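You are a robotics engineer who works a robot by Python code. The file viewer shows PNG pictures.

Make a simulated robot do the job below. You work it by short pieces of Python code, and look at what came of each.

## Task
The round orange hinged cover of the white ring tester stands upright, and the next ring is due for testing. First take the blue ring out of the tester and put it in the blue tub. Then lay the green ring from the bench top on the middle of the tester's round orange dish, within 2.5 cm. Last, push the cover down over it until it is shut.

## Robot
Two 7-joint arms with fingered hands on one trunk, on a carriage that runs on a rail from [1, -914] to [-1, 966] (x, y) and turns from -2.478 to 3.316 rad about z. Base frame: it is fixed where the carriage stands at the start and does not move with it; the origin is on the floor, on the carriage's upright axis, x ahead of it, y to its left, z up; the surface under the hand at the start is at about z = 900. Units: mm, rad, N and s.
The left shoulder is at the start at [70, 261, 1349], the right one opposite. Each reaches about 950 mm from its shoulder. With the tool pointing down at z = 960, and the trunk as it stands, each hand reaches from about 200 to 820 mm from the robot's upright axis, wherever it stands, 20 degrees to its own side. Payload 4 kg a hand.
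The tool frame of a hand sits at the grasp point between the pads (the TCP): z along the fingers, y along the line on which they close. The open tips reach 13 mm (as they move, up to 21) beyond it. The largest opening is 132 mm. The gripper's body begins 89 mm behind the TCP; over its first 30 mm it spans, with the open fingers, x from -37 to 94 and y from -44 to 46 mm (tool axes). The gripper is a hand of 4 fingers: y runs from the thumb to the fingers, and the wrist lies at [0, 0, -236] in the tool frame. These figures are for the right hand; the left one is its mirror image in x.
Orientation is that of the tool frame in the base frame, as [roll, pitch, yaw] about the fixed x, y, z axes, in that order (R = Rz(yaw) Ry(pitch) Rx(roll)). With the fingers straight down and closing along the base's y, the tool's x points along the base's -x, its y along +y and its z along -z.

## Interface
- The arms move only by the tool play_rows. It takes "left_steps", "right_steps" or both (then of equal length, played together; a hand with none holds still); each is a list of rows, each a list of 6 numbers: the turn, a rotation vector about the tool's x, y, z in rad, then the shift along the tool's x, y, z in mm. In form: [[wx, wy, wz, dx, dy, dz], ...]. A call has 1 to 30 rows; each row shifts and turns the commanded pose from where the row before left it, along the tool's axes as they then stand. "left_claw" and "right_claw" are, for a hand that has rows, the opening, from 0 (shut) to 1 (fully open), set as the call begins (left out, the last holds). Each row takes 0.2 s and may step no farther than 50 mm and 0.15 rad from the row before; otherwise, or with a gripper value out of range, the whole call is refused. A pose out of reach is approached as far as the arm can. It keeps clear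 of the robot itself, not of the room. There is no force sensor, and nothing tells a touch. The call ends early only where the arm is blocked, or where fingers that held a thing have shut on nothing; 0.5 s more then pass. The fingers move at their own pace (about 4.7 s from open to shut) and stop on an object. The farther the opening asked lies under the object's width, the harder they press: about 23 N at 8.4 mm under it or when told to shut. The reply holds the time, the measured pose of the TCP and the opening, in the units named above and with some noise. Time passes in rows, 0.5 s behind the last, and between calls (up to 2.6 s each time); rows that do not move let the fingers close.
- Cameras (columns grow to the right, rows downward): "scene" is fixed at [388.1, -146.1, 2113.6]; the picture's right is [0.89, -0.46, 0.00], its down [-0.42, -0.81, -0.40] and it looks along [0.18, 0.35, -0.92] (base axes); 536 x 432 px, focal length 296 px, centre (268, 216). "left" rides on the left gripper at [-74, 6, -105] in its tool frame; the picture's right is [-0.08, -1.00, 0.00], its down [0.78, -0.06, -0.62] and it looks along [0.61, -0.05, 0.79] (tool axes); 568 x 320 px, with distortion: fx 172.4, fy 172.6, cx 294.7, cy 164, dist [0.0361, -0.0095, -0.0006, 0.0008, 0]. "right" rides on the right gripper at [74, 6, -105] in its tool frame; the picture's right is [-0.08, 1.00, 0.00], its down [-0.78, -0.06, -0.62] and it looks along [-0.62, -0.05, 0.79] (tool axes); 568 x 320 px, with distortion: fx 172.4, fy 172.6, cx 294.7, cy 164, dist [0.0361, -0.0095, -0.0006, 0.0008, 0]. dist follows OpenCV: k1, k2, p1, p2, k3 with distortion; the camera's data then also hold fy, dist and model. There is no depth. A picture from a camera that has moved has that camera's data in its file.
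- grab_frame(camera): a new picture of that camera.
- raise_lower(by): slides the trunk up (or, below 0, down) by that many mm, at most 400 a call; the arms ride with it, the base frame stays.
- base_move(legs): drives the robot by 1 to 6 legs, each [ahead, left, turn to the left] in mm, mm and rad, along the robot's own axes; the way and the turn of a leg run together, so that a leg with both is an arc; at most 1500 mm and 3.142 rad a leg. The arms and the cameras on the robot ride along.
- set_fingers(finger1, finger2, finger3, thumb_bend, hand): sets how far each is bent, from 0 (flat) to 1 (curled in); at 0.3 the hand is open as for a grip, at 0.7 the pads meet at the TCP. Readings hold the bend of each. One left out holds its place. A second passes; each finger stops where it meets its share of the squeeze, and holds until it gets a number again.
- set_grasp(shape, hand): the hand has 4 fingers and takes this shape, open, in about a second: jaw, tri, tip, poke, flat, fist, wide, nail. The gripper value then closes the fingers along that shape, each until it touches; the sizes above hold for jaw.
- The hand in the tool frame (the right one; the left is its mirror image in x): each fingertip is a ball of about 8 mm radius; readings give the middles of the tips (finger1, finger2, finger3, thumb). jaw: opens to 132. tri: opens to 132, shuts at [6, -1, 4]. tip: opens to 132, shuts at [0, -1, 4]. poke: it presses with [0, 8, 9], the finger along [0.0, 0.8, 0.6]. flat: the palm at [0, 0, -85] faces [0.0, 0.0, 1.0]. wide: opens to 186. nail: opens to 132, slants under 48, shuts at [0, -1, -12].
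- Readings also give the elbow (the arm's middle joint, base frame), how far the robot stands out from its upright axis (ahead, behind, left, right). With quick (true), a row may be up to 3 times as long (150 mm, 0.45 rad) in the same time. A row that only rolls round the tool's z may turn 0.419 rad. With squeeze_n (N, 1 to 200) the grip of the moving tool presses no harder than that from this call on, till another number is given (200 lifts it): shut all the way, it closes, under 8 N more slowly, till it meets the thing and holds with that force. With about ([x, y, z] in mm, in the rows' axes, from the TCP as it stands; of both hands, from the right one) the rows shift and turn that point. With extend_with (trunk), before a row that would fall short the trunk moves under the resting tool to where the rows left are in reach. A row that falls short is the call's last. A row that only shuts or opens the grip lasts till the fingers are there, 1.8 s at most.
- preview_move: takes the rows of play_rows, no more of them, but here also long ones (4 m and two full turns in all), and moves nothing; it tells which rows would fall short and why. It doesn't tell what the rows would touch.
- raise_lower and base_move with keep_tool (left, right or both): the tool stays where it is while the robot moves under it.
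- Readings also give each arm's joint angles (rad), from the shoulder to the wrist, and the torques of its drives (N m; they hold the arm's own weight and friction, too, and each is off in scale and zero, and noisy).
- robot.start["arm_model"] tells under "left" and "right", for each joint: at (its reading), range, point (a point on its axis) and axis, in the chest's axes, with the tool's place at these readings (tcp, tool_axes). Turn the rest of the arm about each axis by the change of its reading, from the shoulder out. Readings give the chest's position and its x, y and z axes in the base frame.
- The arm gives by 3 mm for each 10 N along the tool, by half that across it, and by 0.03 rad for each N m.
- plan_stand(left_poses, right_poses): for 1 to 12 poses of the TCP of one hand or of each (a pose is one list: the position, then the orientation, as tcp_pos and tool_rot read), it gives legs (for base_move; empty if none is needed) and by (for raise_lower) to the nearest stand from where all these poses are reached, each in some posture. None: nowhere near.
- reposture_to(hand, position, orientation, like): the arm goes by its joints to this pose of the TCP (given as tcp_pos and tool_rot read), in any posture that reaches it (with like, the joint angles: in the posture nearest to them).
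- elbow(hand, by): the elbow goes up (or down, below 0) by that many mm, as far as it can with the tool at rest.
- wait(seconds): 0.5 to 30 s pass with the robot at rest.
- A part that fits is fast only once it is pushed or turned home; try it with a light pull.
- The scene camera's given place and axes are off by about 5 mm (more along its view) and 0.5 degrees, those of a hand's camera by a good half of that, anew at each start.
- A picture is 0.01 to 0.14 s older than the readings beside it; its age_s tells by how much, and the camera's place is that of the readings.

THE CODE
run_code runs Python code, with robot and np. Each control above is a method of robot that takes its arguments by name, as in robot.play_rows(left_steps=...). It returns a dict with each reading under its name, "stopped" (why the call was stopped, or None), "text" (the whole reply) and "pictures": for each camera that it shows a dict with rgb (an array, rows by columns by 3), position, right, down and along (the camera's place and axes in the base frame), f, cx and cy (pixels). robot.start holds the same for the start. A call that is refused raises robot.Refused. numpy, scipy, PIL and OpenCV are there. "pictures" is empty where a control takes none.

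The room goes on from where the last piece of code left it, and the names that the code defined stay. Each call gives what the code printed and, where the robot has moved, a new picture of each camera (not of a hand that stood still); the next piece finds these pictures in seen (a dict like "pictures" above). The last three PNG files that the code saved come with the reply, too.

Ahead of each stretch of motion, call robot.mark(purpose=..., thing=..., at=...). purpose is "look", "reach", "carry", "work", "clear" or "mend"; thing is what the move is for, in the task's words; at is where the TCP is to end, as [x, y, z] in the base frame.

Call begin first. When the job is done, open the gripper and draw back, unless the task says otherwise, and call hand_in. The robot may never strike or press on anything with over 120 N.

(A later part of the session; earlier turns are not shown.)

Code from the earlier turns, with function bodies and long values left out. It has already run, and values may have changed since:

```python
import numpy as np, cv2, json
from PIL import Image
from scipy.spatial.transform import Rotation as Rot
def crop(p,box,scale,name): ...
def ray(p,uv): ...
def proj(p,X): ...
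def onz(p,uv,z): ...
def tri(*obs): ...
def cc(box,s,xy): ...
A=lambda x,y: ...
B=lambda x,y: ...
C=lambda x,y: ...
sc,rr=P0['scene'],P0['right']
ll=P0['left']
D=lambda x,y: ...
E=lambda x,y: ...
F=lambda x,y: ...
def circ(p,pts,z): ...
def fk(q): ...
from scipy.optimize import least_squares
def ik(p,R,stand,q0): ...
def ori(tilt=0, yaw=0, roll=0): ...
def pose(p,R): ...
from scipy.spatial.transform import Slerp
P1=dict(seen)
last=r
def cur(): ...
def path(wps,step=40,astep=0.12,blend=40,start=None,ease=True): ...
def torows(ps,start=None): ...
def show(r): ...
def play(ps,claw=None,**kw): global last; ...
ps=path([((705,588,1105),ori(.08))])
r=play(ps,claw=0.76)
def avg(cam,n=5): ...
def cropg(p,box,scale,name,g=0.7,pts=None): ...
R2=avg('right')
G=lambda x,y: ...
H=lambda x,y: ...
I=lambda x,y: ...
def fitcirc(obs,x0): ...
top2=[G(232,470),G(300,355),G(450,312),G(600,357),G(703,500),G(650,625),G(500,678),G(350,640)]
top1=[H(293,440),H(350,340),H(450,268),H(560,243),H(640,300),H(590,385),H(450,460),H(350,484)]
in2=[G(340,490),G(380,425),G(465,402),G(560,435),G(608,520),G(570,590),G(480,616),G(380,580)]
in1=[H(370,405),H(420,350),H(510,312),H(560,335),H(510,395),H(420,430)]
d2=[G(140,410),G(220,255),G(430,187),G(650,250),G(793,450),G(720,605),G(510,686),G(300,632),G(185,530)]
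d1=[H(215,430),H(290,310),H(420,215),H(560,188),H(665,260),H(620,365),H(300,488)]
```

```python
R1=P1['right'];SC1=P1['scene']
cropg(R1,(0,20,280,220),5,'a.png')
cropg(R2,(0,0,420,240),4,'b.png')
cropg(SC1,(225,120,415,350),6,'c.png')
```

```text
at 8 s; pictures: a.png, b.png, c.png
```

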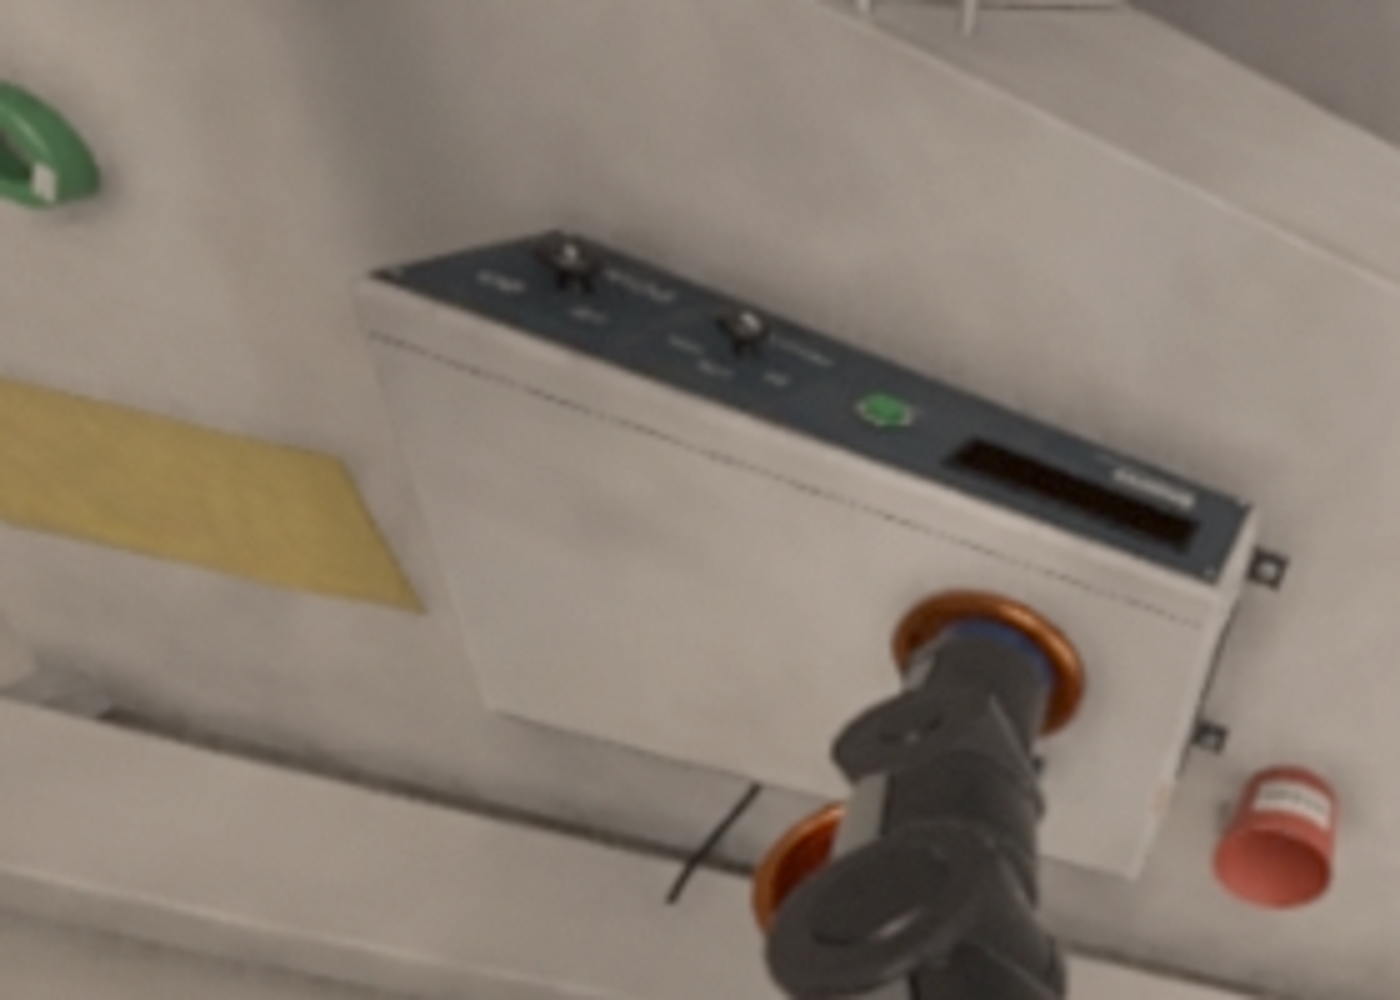

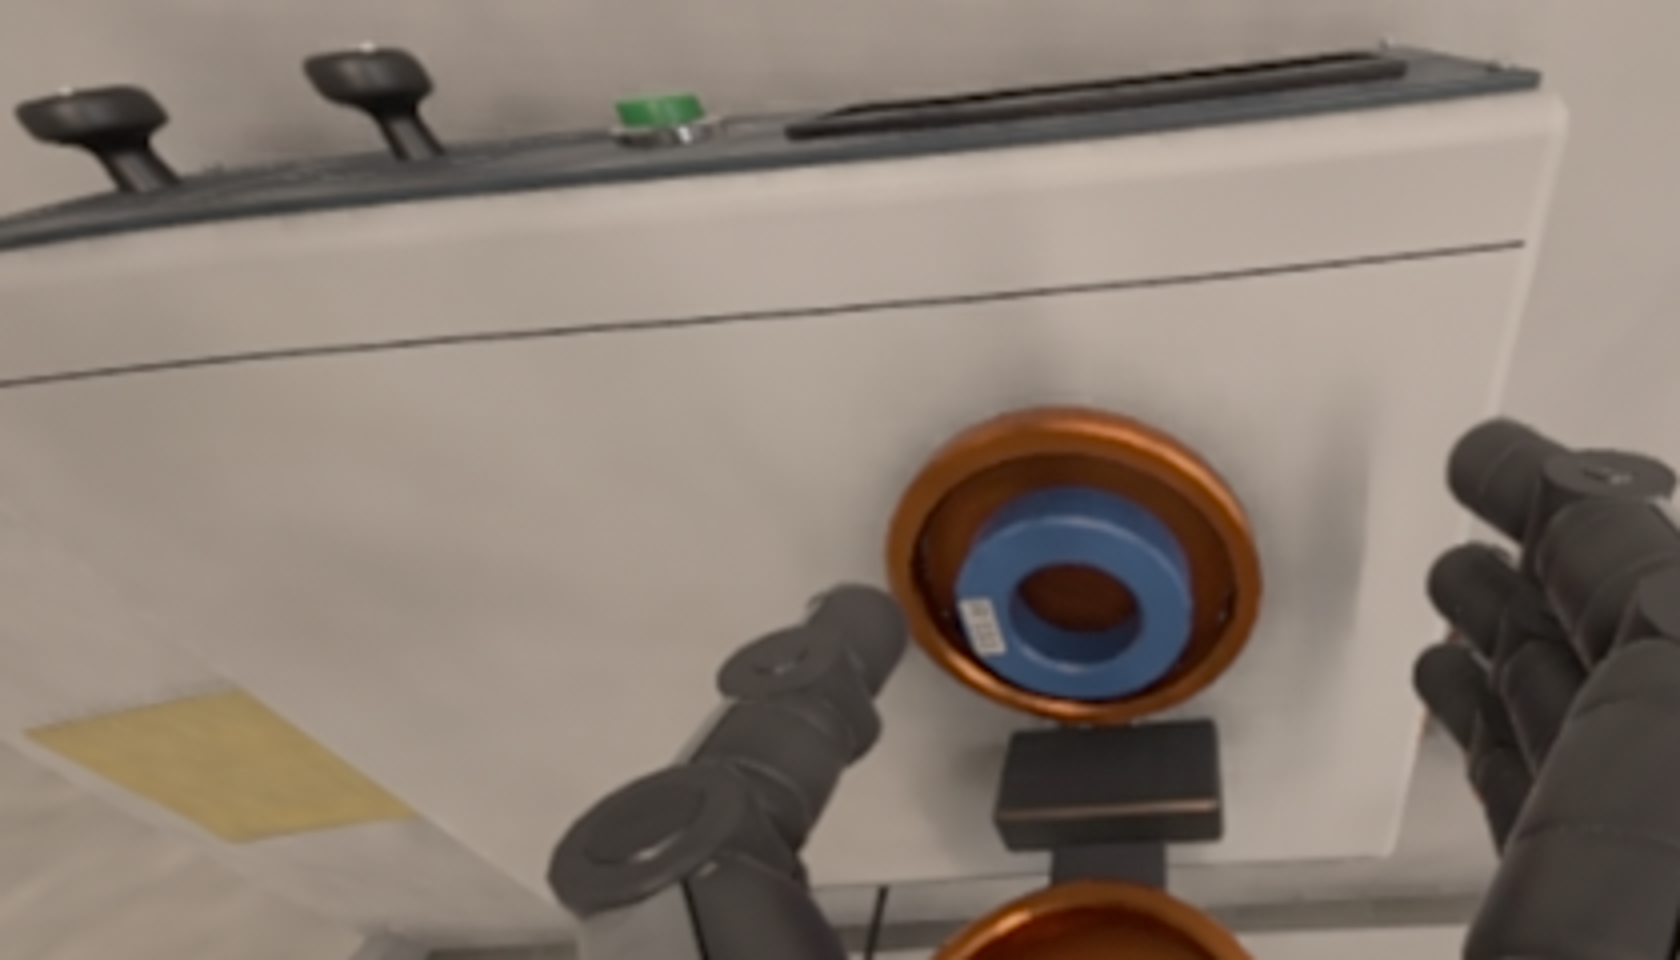

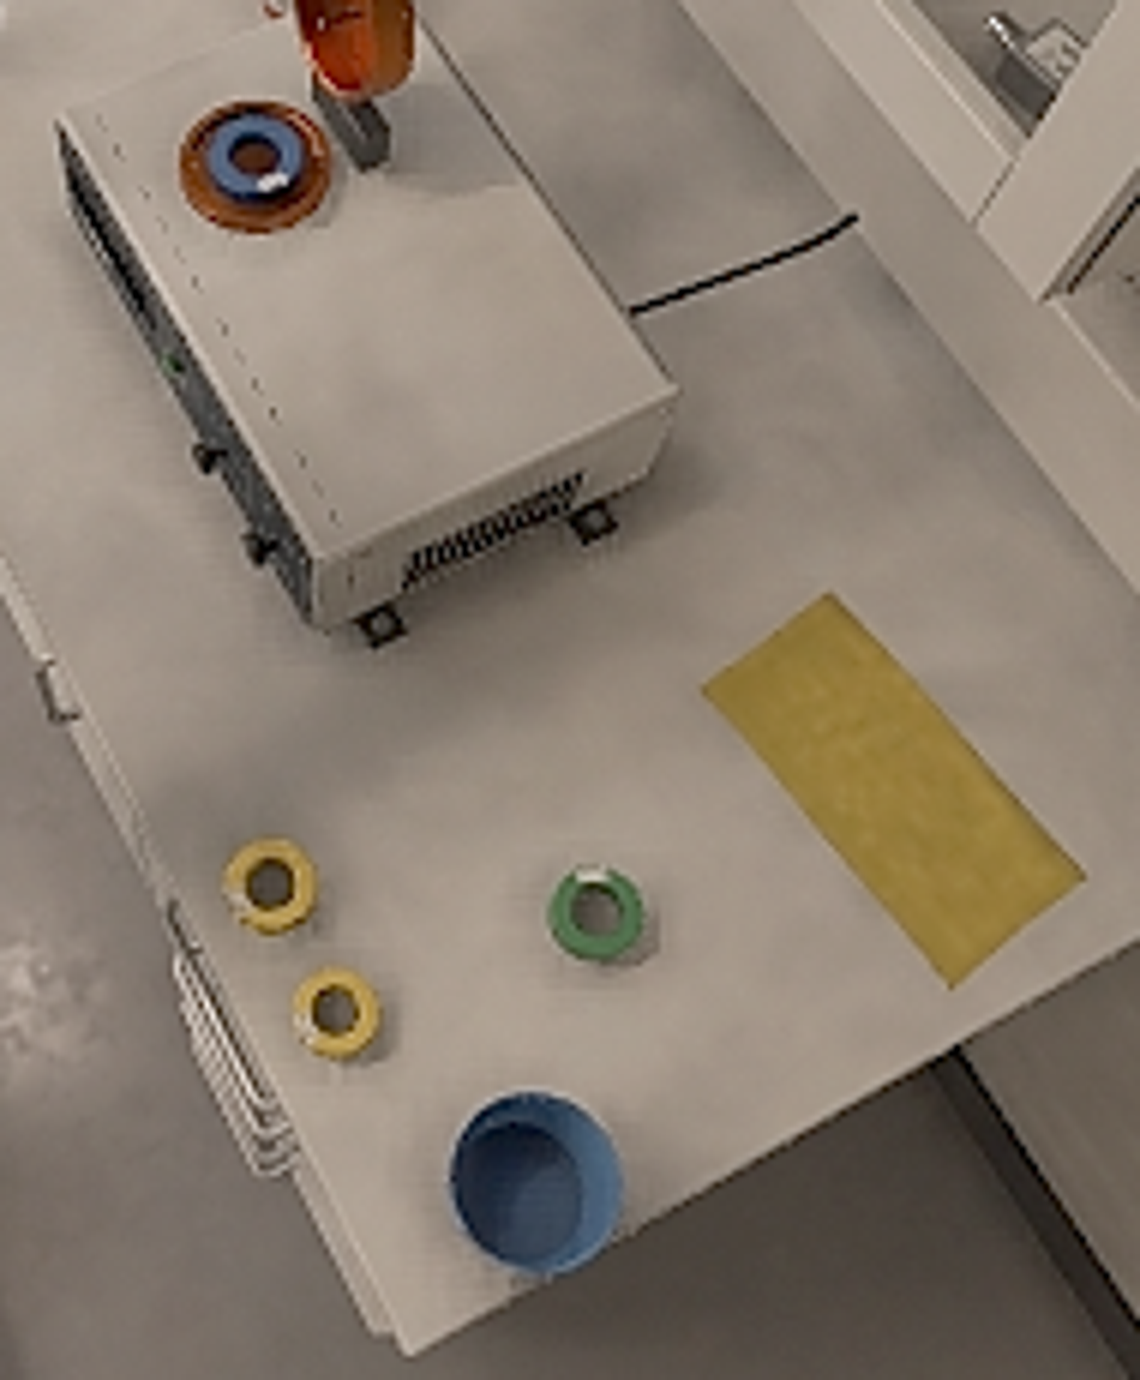

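```python
J=lambda x,y:cc((0,20),5,(x,y)); K_=lambda x,y:cc((0,0),4,(x,y)); L=lambda x,y:cc((225,120),6,(x,y))
views={'s':sc,'r0':rr,'r1':R1,'r2':R2,'l0':ll}
obs={
'label':{'s':I(313,843),'r0':H(343,385),'r2':G(286,533)},
'FL':{'s':L(57,113),'r0':B(726,183),'r1':J(1220,595),'r2':K_(1565,108)},
'FR':{'s':L(318,560),'r1':J(357,287)},
'BR':{'s':L(680,390),'r1':J(487,708),'r0':C(983,968)},
'BL':{'r1':J(1135,876),'r2':K_(1392,855)},
'btn':{'s':L(170,364),'r0':B(170,158),'r1':J(884,407),'r2':K_(658,102)},
'k1':{'s':L(252,549),'r1':J(566,254),'r2':K_(88,97)},
'k2':{'s':L(200,459),'r1':J(745,321),'r2':K_(366,55)},
'c1':{'s':L(701,689),'r0':C(700,796),'r1':J(342,459)},
'c2':{'s':L(830,592),'r0':C(724,920),'r1':J(424,612)},
'c3':{'s':L(1087,879),'r0':C(411,969),'r2':K_(234,844)},
'c4':{'s':L(951,990),'r0':C(357,855),'r2':K_(22,732)},
'glabel':{'s':L(591,875),'r0':C(567,639),'r1':J(44,181)},
'foot1':{'s':L(381,626),'r0':C(948,544)},
'foot2':{'s':L(594,521),'r0':C(911,785)},
'bench':{'s':L(409,1358),'r0':C(106,186),'l0':F(738,245)},
'y1':{'s':L(304,1027),'r0':C(528,238),'l0':F(433,122)},
'y2':{'s':L(236,897),'r0':C(724,218),'l0':F(243,108)},
'cable':{'s':L(857,216),'r1':J(671,902)},
'hTL':{'r2':G(763,888),'r0':H(528,628)},
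'hTR':{'r2':G(308,915),'r0':H(205,640)},
'hBR':{'r2':G(338,980),'r0':H(190,697)},
}
def adj(p,d):
    M=np.array([p['right'],p['down'],p['along']]).T
    M2=M@Rot.from_rotvec(d[3:]).as_matrix()
    q=dict(p);q['position']=np.array(p['position'])+M@d[:3];q['right'],q['down'],q['along']=M2.T;return q
def BA():
    global DS,DR,PT,V
    names=list(obs);X0=np.array([tri(*[(views[v],uv) for v,uv in obs[n].items()])[0] for n in names])
    rv=[v for v in views if v[0]=='r']
    def unpack(x):
        V={'s':adj(sc,x[:6]),'l0':adj(ll,x[12:18])}
        for i,v in enumerate(rv): V[v]=adj(views[v],x[6:12]+x[18+6*i:24+6*i])
        return V,x[18+6*len(rv):].reshape(-1,3)
    def f(x):
        V,X=unpack(x);res=[]
        for n,Xi in zip(names,X):
            for v,uv in obs[n].items(): res+=list((proj(V[v],Xi)[0]-uv)/0.5)
        res+=list(x[:6]/[5,5,9,.009,.009,.009])+list(x[6:12]/[3,3,4,.006,.006,.006])+list(x[12:18]/[3,3,4,.006,.006,.006])
        res+=list(x[18:18+6*len(rv)]/np.tile([.5,.5,.5,.001,.001,.001],len(rv)))
        z=lambda n:X[names.index(n)][2]
        res+=[(z(a)-z(b))/1.5 for a,b in [('c1','c2'),('c2','c3'),('c3','c4'),('c4','bench'),('FL','FR'),('FR','BR'),('BR','BL'),('foot1','foot2')]]
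        return np.array(res)
    s=least_squares(f,np.r_[np.zeros(18+6*len(rv)),X0.ravel()],loss='soft_l1',x_scale='jac')
    V,X=unpack(s.x);DS,DR=s.x[:6],s.x[6:12];PT=dict(zip(names,X))
    print('scene',DS.round(4),'hand',DR.round(4))
    for n in names: print(n,PT[n].round(1),{v:round(float(np.linalg.norm(proj(V[v],PT[n])[0]-uv)),1) for v,uv in obs[n].items()})
np.set_printoptions(suppress=True)
BA()
tops=[I(162,785),I(275,686),I(386,780),I(270,875)]
print('ring top',fitcirc([(V['r2'],top2),(V['r0'],top1),(V['s'],tops)],[762,588,1018,37]))
print('hole',fitcirc([(V['r2'],in2),(V['r0'],in1)],[762,588,1018,20]))
print('dish inner rim',fitcirc([(V['r2'],d2),(V['r0'],d1)],[762,588,1010,50]))
print('handle',tri((V['s'],A(548,197)),(V['r0'],B(500,925))),tri((V['s'],A(485,112)),(V['r0'],B(698,920))))
print('pin tip',tri((V['s'],A(412,308)),(V['r0'],B(497,667))))
print('tub',tri((V['s'],L(537,1183)),(V['r0'],C(228,458))),'green',tri((V['s'],L(597,912)),(V['r0'],C(528,622))))
```

```text
scene [ 2.7355  0.3226 16.3597 -0.0036  0.0001  0.0005] hand [ 1.5293  1.0454 -0.1626 -0.0057 -0.0018  0.0064]
label [ 750.   528.5 1050.9] {'s': 0.1, 'r0': 0.1, 'r2': 0.0}
FL [ 646.4  672.3 1027.6] {'s': 0.6, 'r0': 0.4, 'r1': 0.3, 'r2': 0.2}
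FR [ 646.9  263.8 1027.5] {'s': 0.6, 'r1': 0.2}
BR [ 924.5  261.  1027.7] {'s': 0.6, 'r1': 0.4, 'r0': 0.2}
BL [ 925.   673.4 1028.3] {'r1': 0.8, 'r2': 0.3}
btn [633.1 466.3 981. ] {'s': 0.2, 'r0': 0.2, 'r1': 0.1, 'r2': 0.0}
k1 [620.1 313.2 969.6] {'s': 0.4, 'r1': 0.9, 'r2': 0.3}
k2 [619.5 393.2 969.9] {'s': 0.4, 'r1': 0.4, 'r2': 0.2}
c1 [871.8  95.9 897.8] {'s': 0.1, 'r0': 0.2, 'r1': 0.2}
c2 [996.2 114.4 898.5] {'s': 0.3, 'r0': 0.3, 'r1': 0.2}
c3 [1030.1 -143.9  899.6] {'s': 0.2, 'r0': 0.2, 'r2': 0.5}
c4 [ 904.5 -161.2  899. ] {'s': 0.3, 'r0': 0.1, 'r2': 0.2}
glabel [724.4  12.5 919.2] {'s': 0.1, 'r0': 0.1, 'r1': 0.0}
foot1 [691.2 243.  900.3] {'s': 0.1, 'r0': 0.1}
foot2 [872.6 243.4 900.2] {'s': 0.1, 'r0': 0.1}
bench [ 471.6 -190.8  898.9] {'s': 0.4, 'r0': 0.3, 'l0': 0.0}
y1 [505.5  12.3 922.2] {'s': 0.2, 'r0': 0.1, 'l0': 0.0}
y2 [504.4 106.3 926.5] {'s': 0.5, 'r0': 0.5, 'l0': 0.1}
cable [1130.4  330.7 1007.5] {'s': 0.2, 'r1': 0.2}
hTL [ 819.6  594.4 1068.7] {'r2': 0.1, 'r0': 0.2}
hTR [ 819.   516.7 1068.7] {'r2': 0.1, 'r0': 0.3}
hBR [ 835.3  518.3 1071.5] {'r2': 0.0, 'r0': 0.1}
ring top (array([ 749.6,  555.9, 1049.2,   34.4]), np.float64(3.0))
hole (array([ 749.4,  556.1, 1050.5,   18.8]), np.float64(2.3))
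dish inner rim (array([ 747.6,  555.5, 1042.5,   46. ]), np.float64(2.2))
handle (array([ 863.6,  522.7, 1245.8]), [1.0, 1.0]) (array([ 859.1,  588.6, 1250.1]), [1.2, 1.2])
pin tip (array([ 798.9,  552.1, 1164.2]), [0.3, 0.3])
tub (array([ 578.9, -140.5,  980.8]), [1.5, 1.5]) green (array([716.3, -10.4, 910.6]), [1.5, 1.5])
at 8 s; pictures: none, as the robot has not moved
```

```python
cropg(R2,(210,200,340,290),8,'a.png')
cropg(rr,(460,165,545,245),12,'b.png')
crim={'s':[I(364,380),I(385,305),I(430,268),I(490,300),I(540,400),I(553,520),I(540,615),I(490,655),I(430,620),I(385,510)],
 'r2':[G(275,1120),G(370,1065),G(510,1040),G(650,1058),G(760,1120)],
 'r0':[B(400,580),B(500,598),B(600,655),B(658,735),B(620,793),B(520,795),B(420,755),B(345,690),B(322,625)]}
def fcov(x):
    c=x[:3];a=x[3];n=np.array([-np.sin(a),0,-np.cos(a)]);res=[]
    for v,pts in crim.items():
        t=np.linspace(0,2*np.pi,1500);e1=np.array([0,1,0]);e2=np.cross(n,e1)
        uv=proj(V[v],c+x[4]*(np.outer(np.cos(t),e1)+np.outer(np.sin(t),e2)))
        res+=[np.linalg.norm(uv-np.array(q),axis=1).min() for q in pts]
    return np.r_[res,(x[1]-556)/1]
s=least_squares(fcov,[815,556,1155,1.7,55],diff_step=1e-3);print(s.x.round(2),s.fun.round(1))
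dout=[G(92,390),G(846,450)]
for q in [G(430,92),G(520,728),G(430,187),G(510,686),G(450,252),G(490,545),G(500,678),G(450,312)]:
    o,d=ray(V['r2'],q);print([ (z,round(float(np.linalg.norm(onz(V['r2'],q,z)[:2]-[749.5,556])),1)) for z in (1030,1033,1036,1040,1043,1050)])
print([proj(V['r2'],cur()[0]+cur()[1]@np.array(t))[0].round(1) for t in last['right_fingertips']],[K_(1497,466),K_(1468,582),K_(1449,678),K_(862,626)])
```

```text
[ 810.55  556.   1160.52    1.77   56.31] [0.2 0.7 1.  0.5 0.5 0.9 0.7 0.2 0.2 0.4 0.2 0.4 0.2 0.3 0.1 0.6 0.1 0.
 0.2 0.1 0.8 1.  0.4 0.5 0. ]
[(1030, 53.7), (1033, 55.0), (1036, 56.3), (1040, 57.9), (1043, 59.2), (1050, 62.2)]
[(1030, 69.1), (1033, 65.7), (1036, 62.3), (1040, 57.9), (1043, 54.5), (1050, 46.8)]
[(1030, 40.9), (1033, 42.3), (1036, 43.8), (1040, 45.7), (1043, 47.2), (1050, 50.6)]
[(1030, 57.5), (1033, 54.3), (1036, 51.1), (1040, 46.9), (1043, 43.8), (1050, 36.4)]
[(1030, 31.1), (1033, 32.7), (1036, 34.3), (1040, 36.5), (1043, 38.2), (1050, 42.1)]
[(1030, 23.2), (1033, 20.6), (1036, 18.0), (1040, 14.6), (1043, 12.0), (1050, 6.3)]
[(1030, 55.4), (1033, 52.2), (1036, 49.1), (1040, 44.9), (1043, 41.8), (1050, 34.5)]
[(1030, 21.6), (1033, 23.4), (1036, 25.1), (1040, 27.5), (1043, 29.3), (1050, 33.5)]
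[array([376.4, 113.8]), array([370.5, 143.2]), array([363.9, 166.5]), array([214.3, 154.9])] [(373.75, 116.0), (366.5, 145.0), (361.75, 169.0), (215.0, 156.0)]
at 8 s; pictures: a.png, b.png
```

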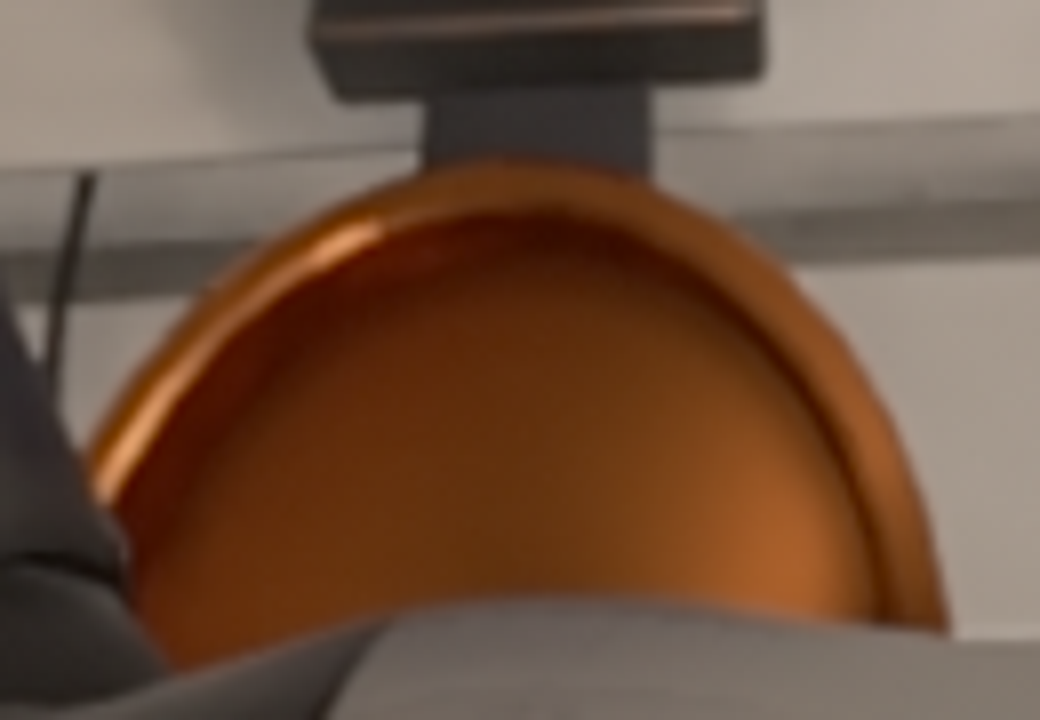

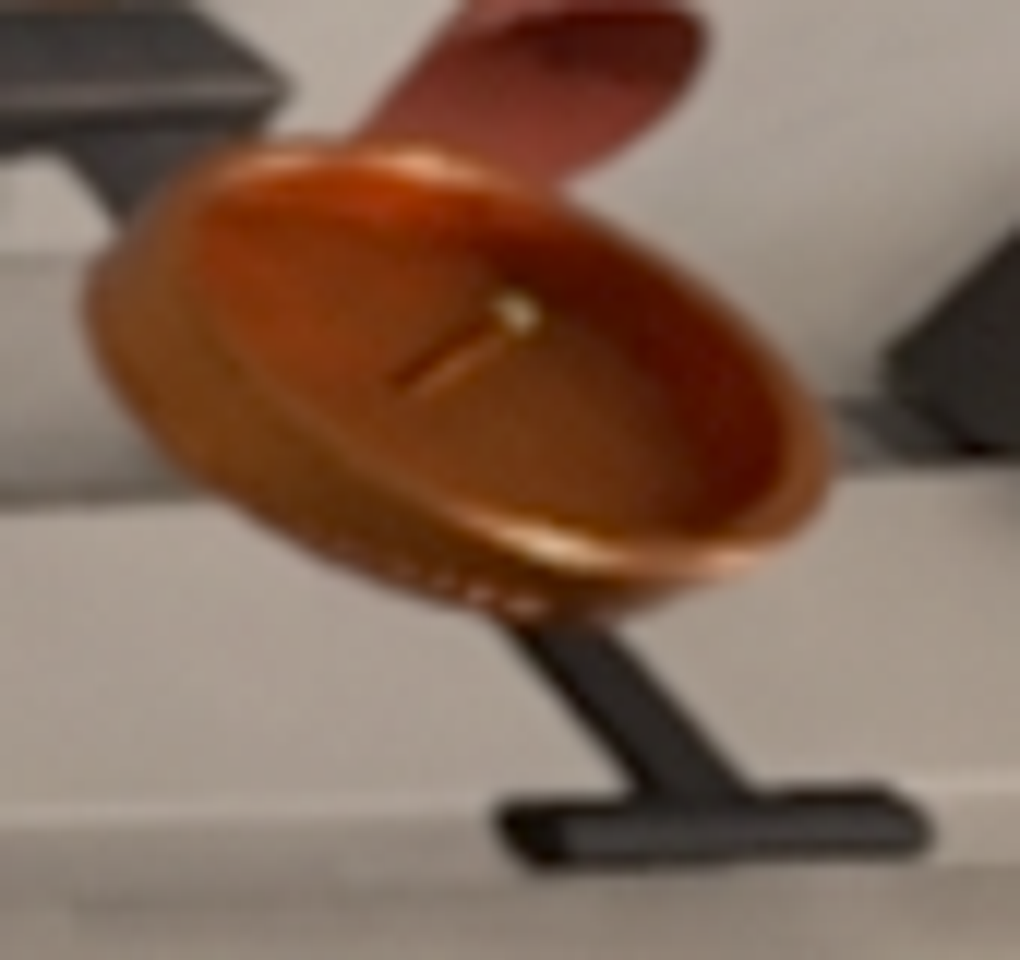

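```python
RG=ori(.025)
ps=path([((746,556,1080),RG),((749,556,1056),RG)],step=22,blend=14)
robot.mark(purpose="reach",thing="blue ring",at=[749,556,1056])
r=play(ps,claw=0.68)
R3=avg('right');V3=adj(R3,DR)
def ring(c,r,n=40):
    t=np.linspace(0,2*np.pi,n,endpoint=False);return np.array(c)+r*np.c_[np.cos(t),np.sin(t),0*t]
def tips(): return np.array([cur()[0]+cur()[1]@np.array(t) for t in last['right_fingertips']])
print(tips().round(1))
cropg(V3,(190,70,410,230),5,'a.png',pts=[(ring((749.5,556,1050),34.4),(255,255,0)),(ring((749.5,556,1040.5),46),(0,255,0)),(tips(),(255,0,0))])
```

```text
stopped None
time_s 9.0
right_tcp_pos [750.2, 556.0, 1056.6]
right_tool_rot [-3.14, 0.029, 3.138]
right_finger_gap 89.1
right_bend [0.43, 0.43, 0.43, 0.44]
right_fingertips [[22.2, 52.6, 5.0], [-0.4, 53.3, 5.3], [-23.2, 53.8, 4.9], [0.5, -54.0, 4.0]]
right_joint angles [1.52, 0.614, -1.653, 1.4, 1.52, -1.449, -0.269]
right_joint torques [24.16, 0.29, 8.79, 0.21, -0.87, 0.2, 0.03]
right_elbow [562.2, 267.0, 1330.8]
chest position [-0.3, 471.9, 1348.5]
[[ 728.3  608.7 1050.9]
 [ 750.9  609.3 1051.2]
 [ 773.7  609.7 1052.3]
 [ 749.6  502.  1052.7]]
at 9 s; pictures: scene, right, a.png
```

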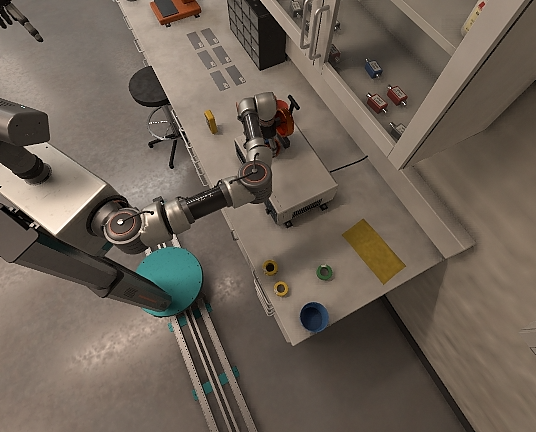

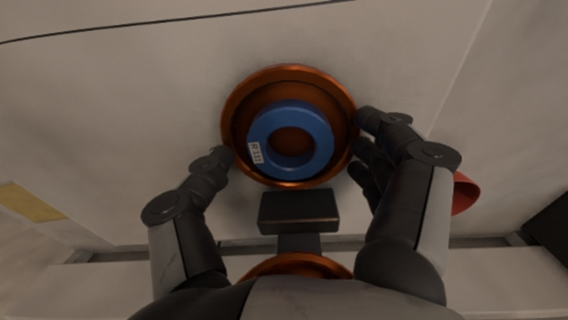

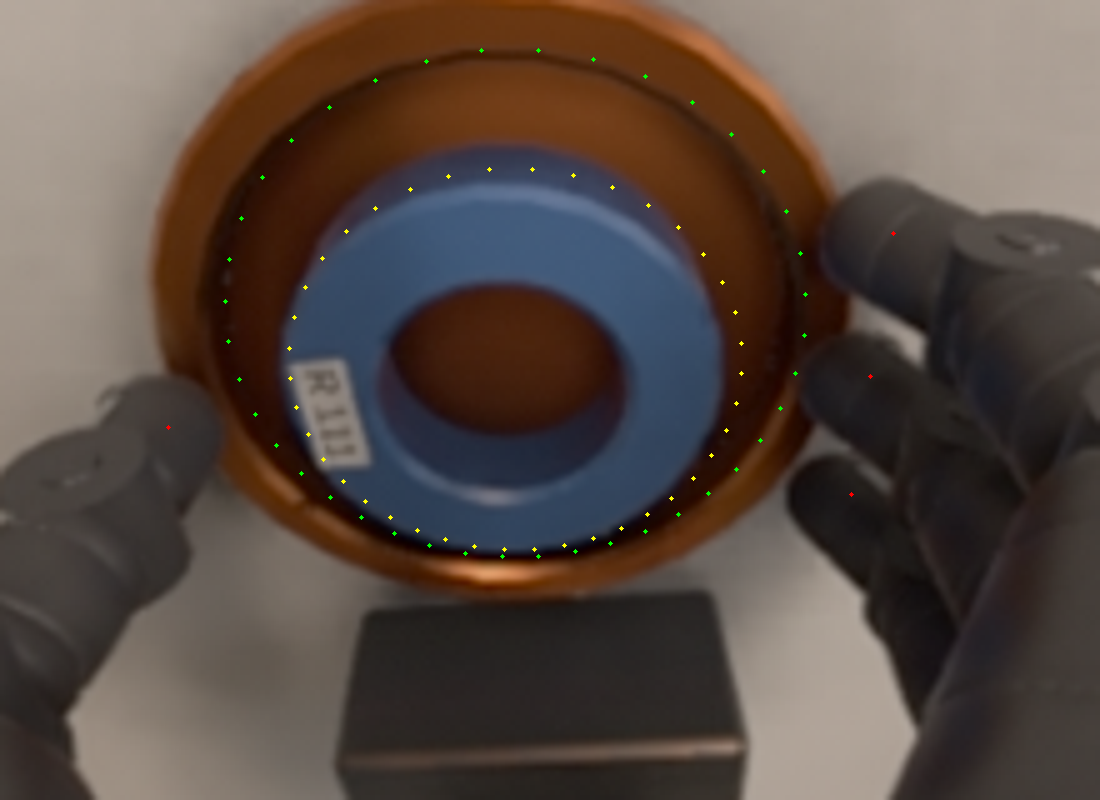

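```python
M_=lambda x,y:cc((190,70),5,(x,y))
views['r3']=R3
obs['label']['r3']=M_(329,413)
obs['lab1']={'r2':G(300,476),'r3':M_(345,358)}
obs['lab2']={'r2':G(333,585),'r3':M_(372,465)}
obs['hTL']['r3']=M_(747,745);obs['hTR']['r3']=M_(337,767)
obs['h0L']={'r2':G(748,718),'r3':M_(711,591),'r0':H(420,537)}
obs['h0R']={'r2':G(345,745),'r3':M_(364,610),'r0':H(170,545)}
import io,contextlib
BA()
top3=[M_(283,345),M_(345,245),M_(500,184),M_(655,240),M_(724,365),M_(665,495),M_(505,551),M_(355,495)]
in3=[M_(376,385),M_(415,312),M_(503,282),M_(595,315),M_(632,390),M_(590,470),M_(495,501),M_(410,465)]
d3=[M_(200,310),M_(280,150),M_(500,50),M_(720,150),M_(806,310),M_(735,460),M_(505,559),M_(285,475)]
print('ring top',fitcirc([(V['r2'],top2),(V['r0'],top1),(V['r3'],top3)],[762,588,1018,37]))
print('hole',fitcirc([(V['r2'],in2),(V['r0'],in1),(V['r3'],in3)],[762,588,1018,20]))
print('dish inner rim',fitcirc([(V['r2'],d2),(V['r0'],d1),(V['r3'],d3)],[762,588,1010,50]))
rs=[robot.grab_frame(camera='right') for i in range(5)]
print([ (x.get('right_tcp_pos'),x.get('right_tool_rot')) for x in rs], [x['pictures']['right']['position'] for x in rs])
```

```text
scene [ 2.6068  0.6522 17.2579 -0.0039  0.0002  0.0013] hand [ 1.828   0.6294 -0.1822 -0.0056 -0.0032  0.0066]
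label [ 749.7  527.4 1050.7] {'s': 0.1, 'r0': 0.0, 'r2': 0.1, 'r3': 0.0}
FL [ 646.3  671.5 1027.2] {'s': 0.6, 'r0': 0.3, 'r1': 0.3, 'r2': 0.2}
FR [ 646.4  262.8 1027.4] {'s': 0.5, 'r1': 0.2}
BR [ 923.6  259.9 1027.7] {'s': 0.5, 'r1': 0.3, 'r0': 0.2}
BL [ 924.6  672.2 1028.2] {'r1': 0.8, 'r2': 0.3}
btn [632.7 465.4 980.9] {'s': 0.2, 'r0': 0.2, 'r1': 0.1, 'r2': 0.0}
k1 [619.5 312.3 969.8] {'s': 0.4, 'r1': 0.9, 'r2': 0.3}
k2 [619.  392.3 970. ] {'s': 0.4, 'r1': 0.3, 'r2': 0.2}
c1 [870.6  95.  898.5] {'s': 0.1, 'r0': 0.2, 'r1': 0.2}
c2 [994.8 113.5 899.3] {'s': 0.3, 'r0': 0.3, 'r1': 0.2}
c3 [1028.4 -144.5  900.6] {'s': 0.2, 'r0': 0.2, 'r2': 0.6}
c4 [ 902.9 -161.7  900. ] {'s': 0.3, 'r0': 0.1, 'r2': 0.2}
glabel [723.3  11.9 920.1] {'s': 0.1, 'r0': 0.1, 'r1': 0.0}
foot1 [690.5 242.2 900.5] {'s': 0.1, 'r0': 0.1}
foot2 [871.7 242.4 900.4] {'s': 0.1, 'r0': 0.1}
bench [ 470.8 -190.8  899.9] {'s': 0.4, 'r0': 0.3, 'l0': 0.0}
y1 [504.9  12.  922.7] {'s': 0.2, 'r0': 0.1, 'l0': 0.0}
y2 [503.9 105.9 926.7] {'s': 0.5, 'r0': 0.5, 'l0': 0.1}
cable [1129.3  329.5 1007.9] {'s': 0.2, 'r1': 0.2}
hTL [ 819.5  593.3 1068.5] {'r2': 0.1, 'r0': 0.1, 'r3': 0.1}
hTR [ 819.   515.6 1068.8] {'r2': 0.1, 'r0': 0.5, 'r3': 0.2}
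hBR [ 835.   517.2 1071.4] {'r2': 0.0, 'r0': 0.0}
lab1 [ 742.   531.2 1047.6] {'r2': 0.1, 'r3': 0.0}
lab2 [ 760.1  532.1 1051.4] {'r2': 0.2, 'r3': 0.1}
h0L [ 816.3  592.5 1033. ] {'r2': 0.2, 'r3': 0.1, 'r0': 0.4}
h0R [ 806.6  519.8 1041.2] {'r2': 0.5, 'r3': 0.4, 'r0': 0.2}
ring top (array([ 749.8,  554.8, 1048.7,   34. ]), np.float64(3.1))
hole (array([ 749.5,  554.8, 1050.4,   19.2]), np.float64(3.2))
dish inner rim (array([ 747.8,  554.5, 1042.1,   45.9]), np.float64(2.6))
[(None, None), (None, None), (None, None), (None, None), (None, None)] [array([ 673.2,  562.6, 1159.3]), array([ 673.2,  562.6, 1159.3]), array([ 673.2,  562.6, 1159.3]), array([ 673.2,  562.6, 1159.3]), array([ 673.2,  562.6, 1159.3])]
at 9 s; pictures: none, as the robot has not moved
```

```python
g=np.array([749.8,555.2,1052.8]);Rn=cur()[1]
robot.mark(purpose="reach",thing="blue ring",at=list(g))
r=play([(g,Rn)]*5,claw=0.0,squeeze_n=15)
print(r['text'][:200]);print(tips().round(1))
R4=avg('right');V4=adj(R4,DR)
cropg(V4,(190,70,410,230),5,'a.png',pts=[(ring((749.7,554.8,1049.5),34.2),(255,255,0)),(tips(),(255,0,0))])
```

```text
stopped None
time_s 10.3
right_tcp_pos [750.5, 557.0, 1055.1]
right_tool_rot [3.14, 0.027, 3.137]
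right_finger_gap 83.0
right_bend [0.45, 0.43, 0.45, 0.45]
right_fingertips [[22.7, 49.9, 5.7], [-0.4, 53.3, 5.3], [-22.8, 48.7, 5.1], [-0.4, -50.6, 3.8]]
right_joint angles [1.517, 0.613, -1.651, 1.395, 1.522, -1.445, -0.272]
right_joint torques [21.44, 1.57, 7.04, -0.73, -0.91, -0.55, 0.01]
right_elbow [560.9, 268.3, 1326.9]
chest position [-1.0, 472.1, 1348.5]
time_s: 10.3
left_tcp_pos: [114.2, 1053.2, 1464.3]
left_tool_rot: [3.141, 0.001, -2.637]
left_finger_gap: 132.0
left_shape: jaw
left_bend: [0.3, 0.3, 0.3, 0.3]
left_fingertips: [[-23.1, 74.0, 5.1], [0
[[ 728.2  607.  1048.9]
 [ 751.3  610.3 1049.9]
 [ 773.7  605.6 1050.7]
 [ 750.8  506.4 1051.2]]
at 10 s; pictures: scene, right, a.png
```

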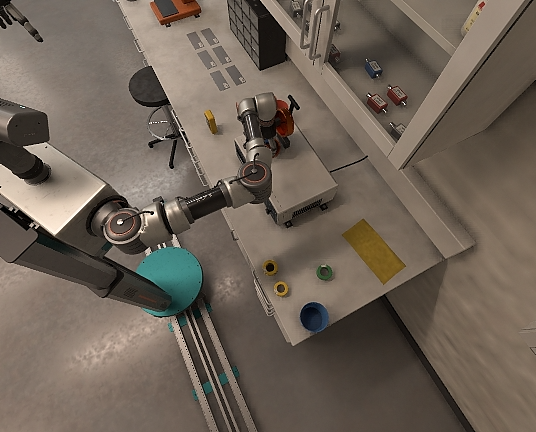

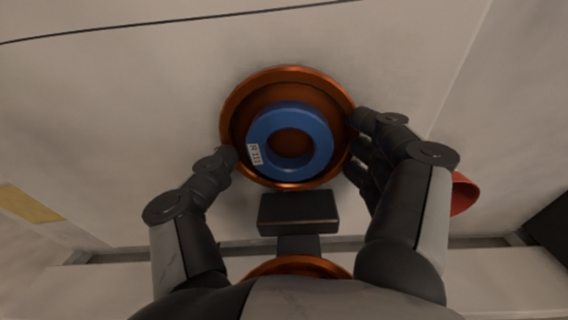

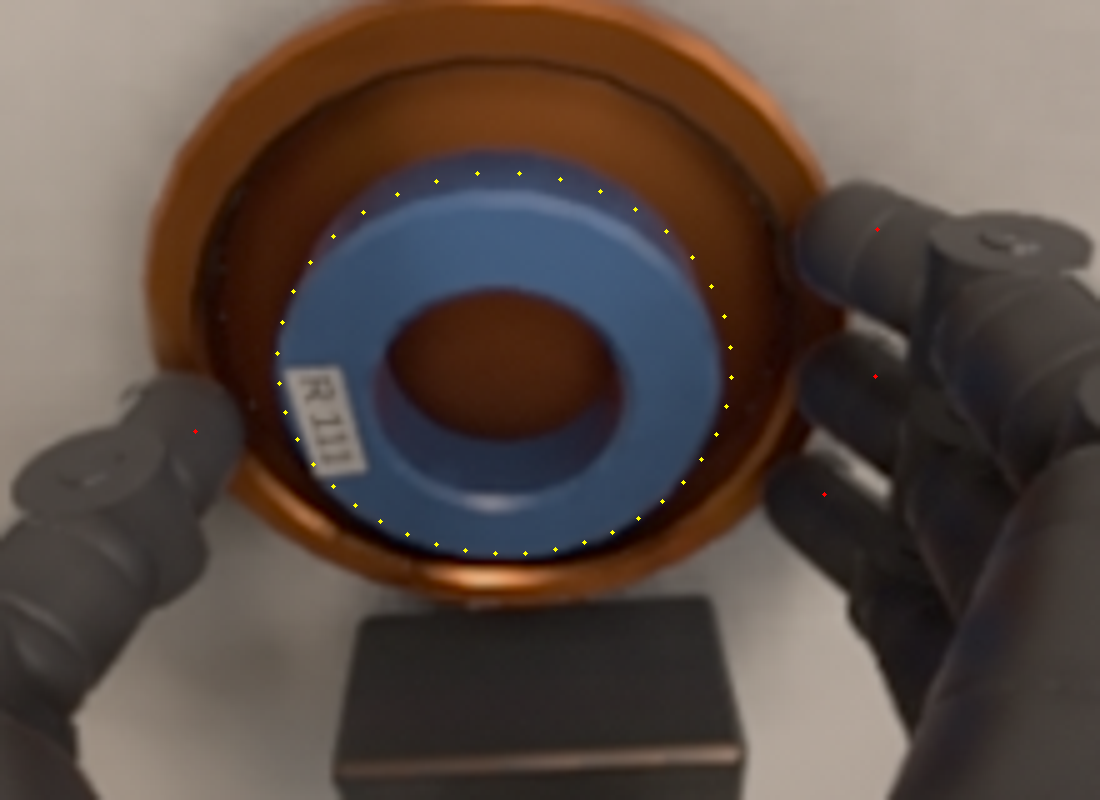

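```python
def nudge(d,n=1,claw=None,**kw):
    global last
    R=cur()[1];rows=[[0,0,0]+[float(v) for v in R.T@np.array(d,float)]]+[[0.]*6]*(n-1)
    a=dict(right_steps=rows,**kw)
    if claw is not None:a['right_claw']=claw
    last=robot.play_rows(**a);show(last);return last
robot.mark(purpose="mend",thing="blue ring",at=[749.8,555.2,1055.6])
r=nudge((0,0,2.8),n=2,claw=0.55)
print(tips().round(1))
R4=avg('right');V4=adj(R4,DR)
cropg(V4,(190,70,410,230),5,'a.png',pts=[(ring((749.7,554.8,1050.5),34.2),(255,255,0)),(tips(),(255,0,0))])
```

```text
stopped None
time_s 10.7
right_tcp_pos [750.6, 557.0, 1055.1]
right_tool_rot [3.14, 0.025, 3.136]
right_finger_gap 83.4
right_bend [0.45, 0.43, 0.45, 0.45]
right_fingertips [[22.7, 49.9, 5.7], [0.2, 51.6, 4.9], [-22.8, 48.7, 5.1], [-0.4, -50.6, 3.8]]
right_joint angles [1.517, 0.613, -1.649, 1.396, 1.522, -1.447, -0.272]
right_joint torques [24.23, 2.25, 8.23, -0.61, -1.29, -0.57, 0.06]
right_elbow [559.0, 264.9, 1327.4]
chest position [0.2, 471.9, 1348.0]
[[ 728.3  607.  1048.9]
 [ 750.8  608.6 1050.3]
 [ 773.8  605.6 1050.6]
 [ 750.8  506.4 1051.2]]
at 11 s; pictures: scene, a.png
```

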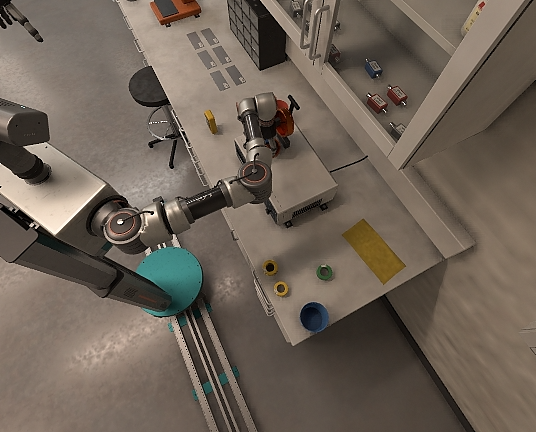

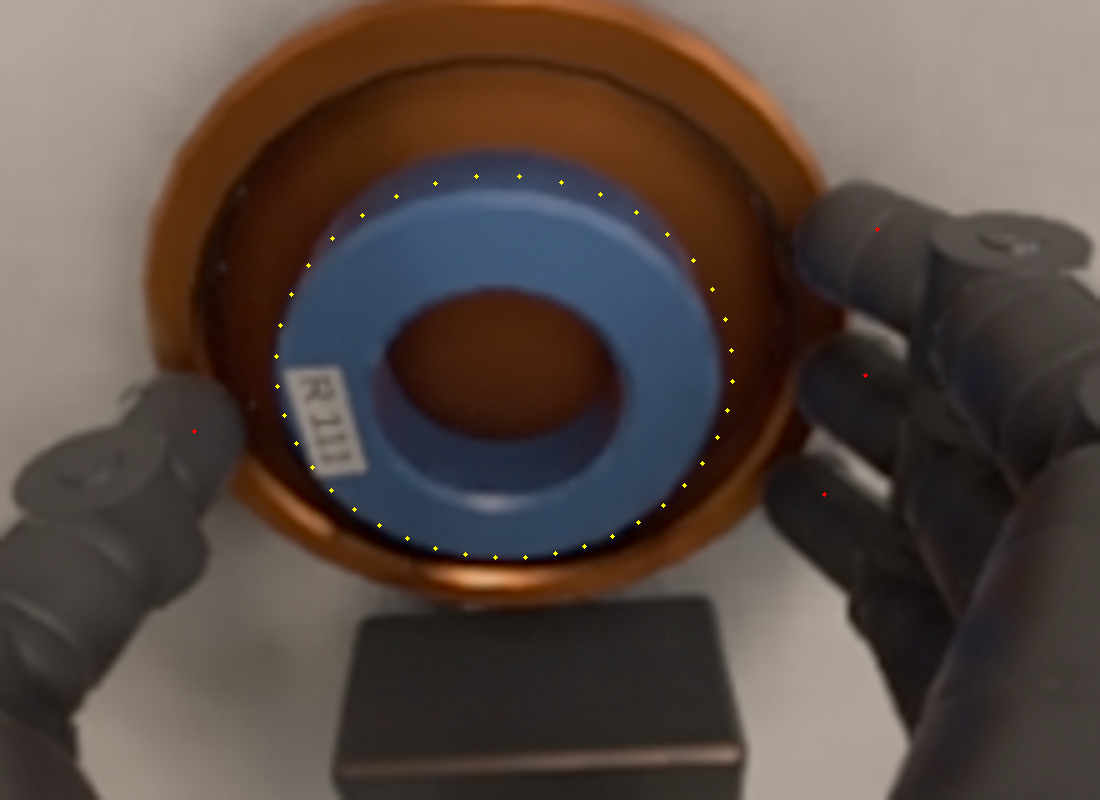

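```python
robot.mark(purpose="mend",thing="blue ring",at=[749.8,555.2,1057])
r=nudge((0,0,1.5),n=4,claw=0.55)
print(tips().round(1))
R4=avg('right');V4=adj(R4,DR)
cropg(V4,(190,70,410,230),5,'a.png',pts=[(ring((749.7,554.8,1050.5),34.2),(255,255,0)),(tips(),(255,0,0))])
```

```text
stopped None
time_s 11.6
right_tcp_pos [750.6, 557.0, 1055.2]
right_tool_rot [-3.141, 0.025, 3.136]
right_finger_gap 83.5
right_bend [0.45, 0.43, 0.45, 0.45]
right_fingertips [[22.7, 49.9, 5.7], [0.3, 53.3, 4.4], [-22.8, 48.7, 5.1], [-0.4, -50.6, 3.8]]
right_joint angles [1.517, 0.614, -1.649, 1.396, 1.522, -1.449, -0.271]
right_joint torques [26.18, 1.63, 9.41, -1.02, -1.59, -0.68, -0.02]
right_elbow [559.4, 270.5, 1328.0]
chest position [0.6, 472.1, 1348.0]
[[ 728.3  607.  1048.9]
 [ 750.7  610.3 1050.8]
 [ 773.8  605.6 1050.6]
 [ 750.8  506.4 1051.4]]
at 12 s; pictures: scene, a.png
```

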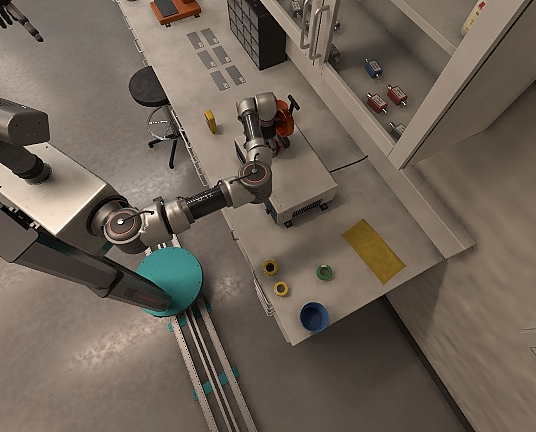

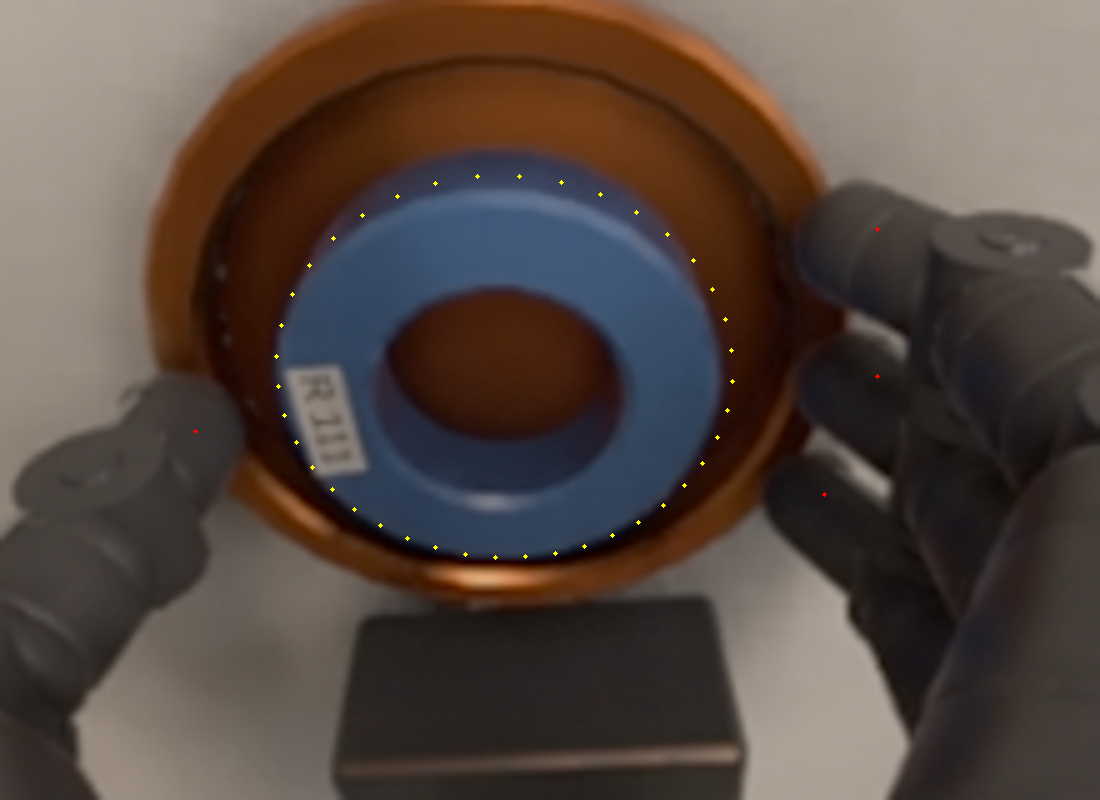

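```python
robot.mark(purpose="reach",thing="blue ring",at=[750.5,556.5,1055.5])
r=nudge((0,0,0),n=1,claw=0.0,squeeze_n=18)
print(r['text'][-400:]);print(tips().round(1))
R4=avg('right');V4=adj(R4,DR)
cropg(V4,(190,70,410,230),5,'a.png',pts=[(ring((749.7,554.8,1050.5),34.2),(255,255,0)),(tips(),(255,0,0))])
```

```text
stopped None
time_s 12.2
right_tcp_pos [750.6, 556.7, 1055.4]
right_tool_rot [-3.141, 0.025, 3.136]
right_finger_gap 83.2
right_bend [0.45, 0.43, 0.45, 0.46]
right_fingertips [[22.7, 49.9, 5.7], [0.3, 53.3, 4.4], [-22.4, 49.7, 4.9], [-0.4, -50.6, 3.8]]
right_joint angles [1.517, 0.614, -1.649, 1.396, 1.524, -1.449, -0.272]
right_joint torques [26.27, 1.47, 9.25, -1.03, -1.49, -0.69, 0.0]
right_elbow [559.4, 270.5, 1328.0]
chest position [0.5, 471.8, 1348.1]
.27, 1.47, 9.25, -1.03, -1.49, -0.69, 0.0]
right_elbow: [559.4, 270.5, 1328.0]
right joints allow a turn about the tool's z of: [3.316, -2.618]
trunk travel left (down, up): [-826.0, 114.0]
robot x, y, heading: [1.8, 471.4, 0.505]
stands out: [761.0, 879.0, 676.0, 1455.0]
chest position: [0.5, 471.8, 1348.1]
chest axes: [[0.8749, 0.4843, -0.0004], [-0.4843, 0.8749, -0.0002], [0.0003, 0.0004, 1.0]]
[[ 728.3  606.7 1049.1]
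 [ 750.7  610.  1051. ]
 [ 773.4  606.3 1051. ]
 [ 750.8  506.1 1051.6]]
at 12 s; pictures: scene, a.png
```

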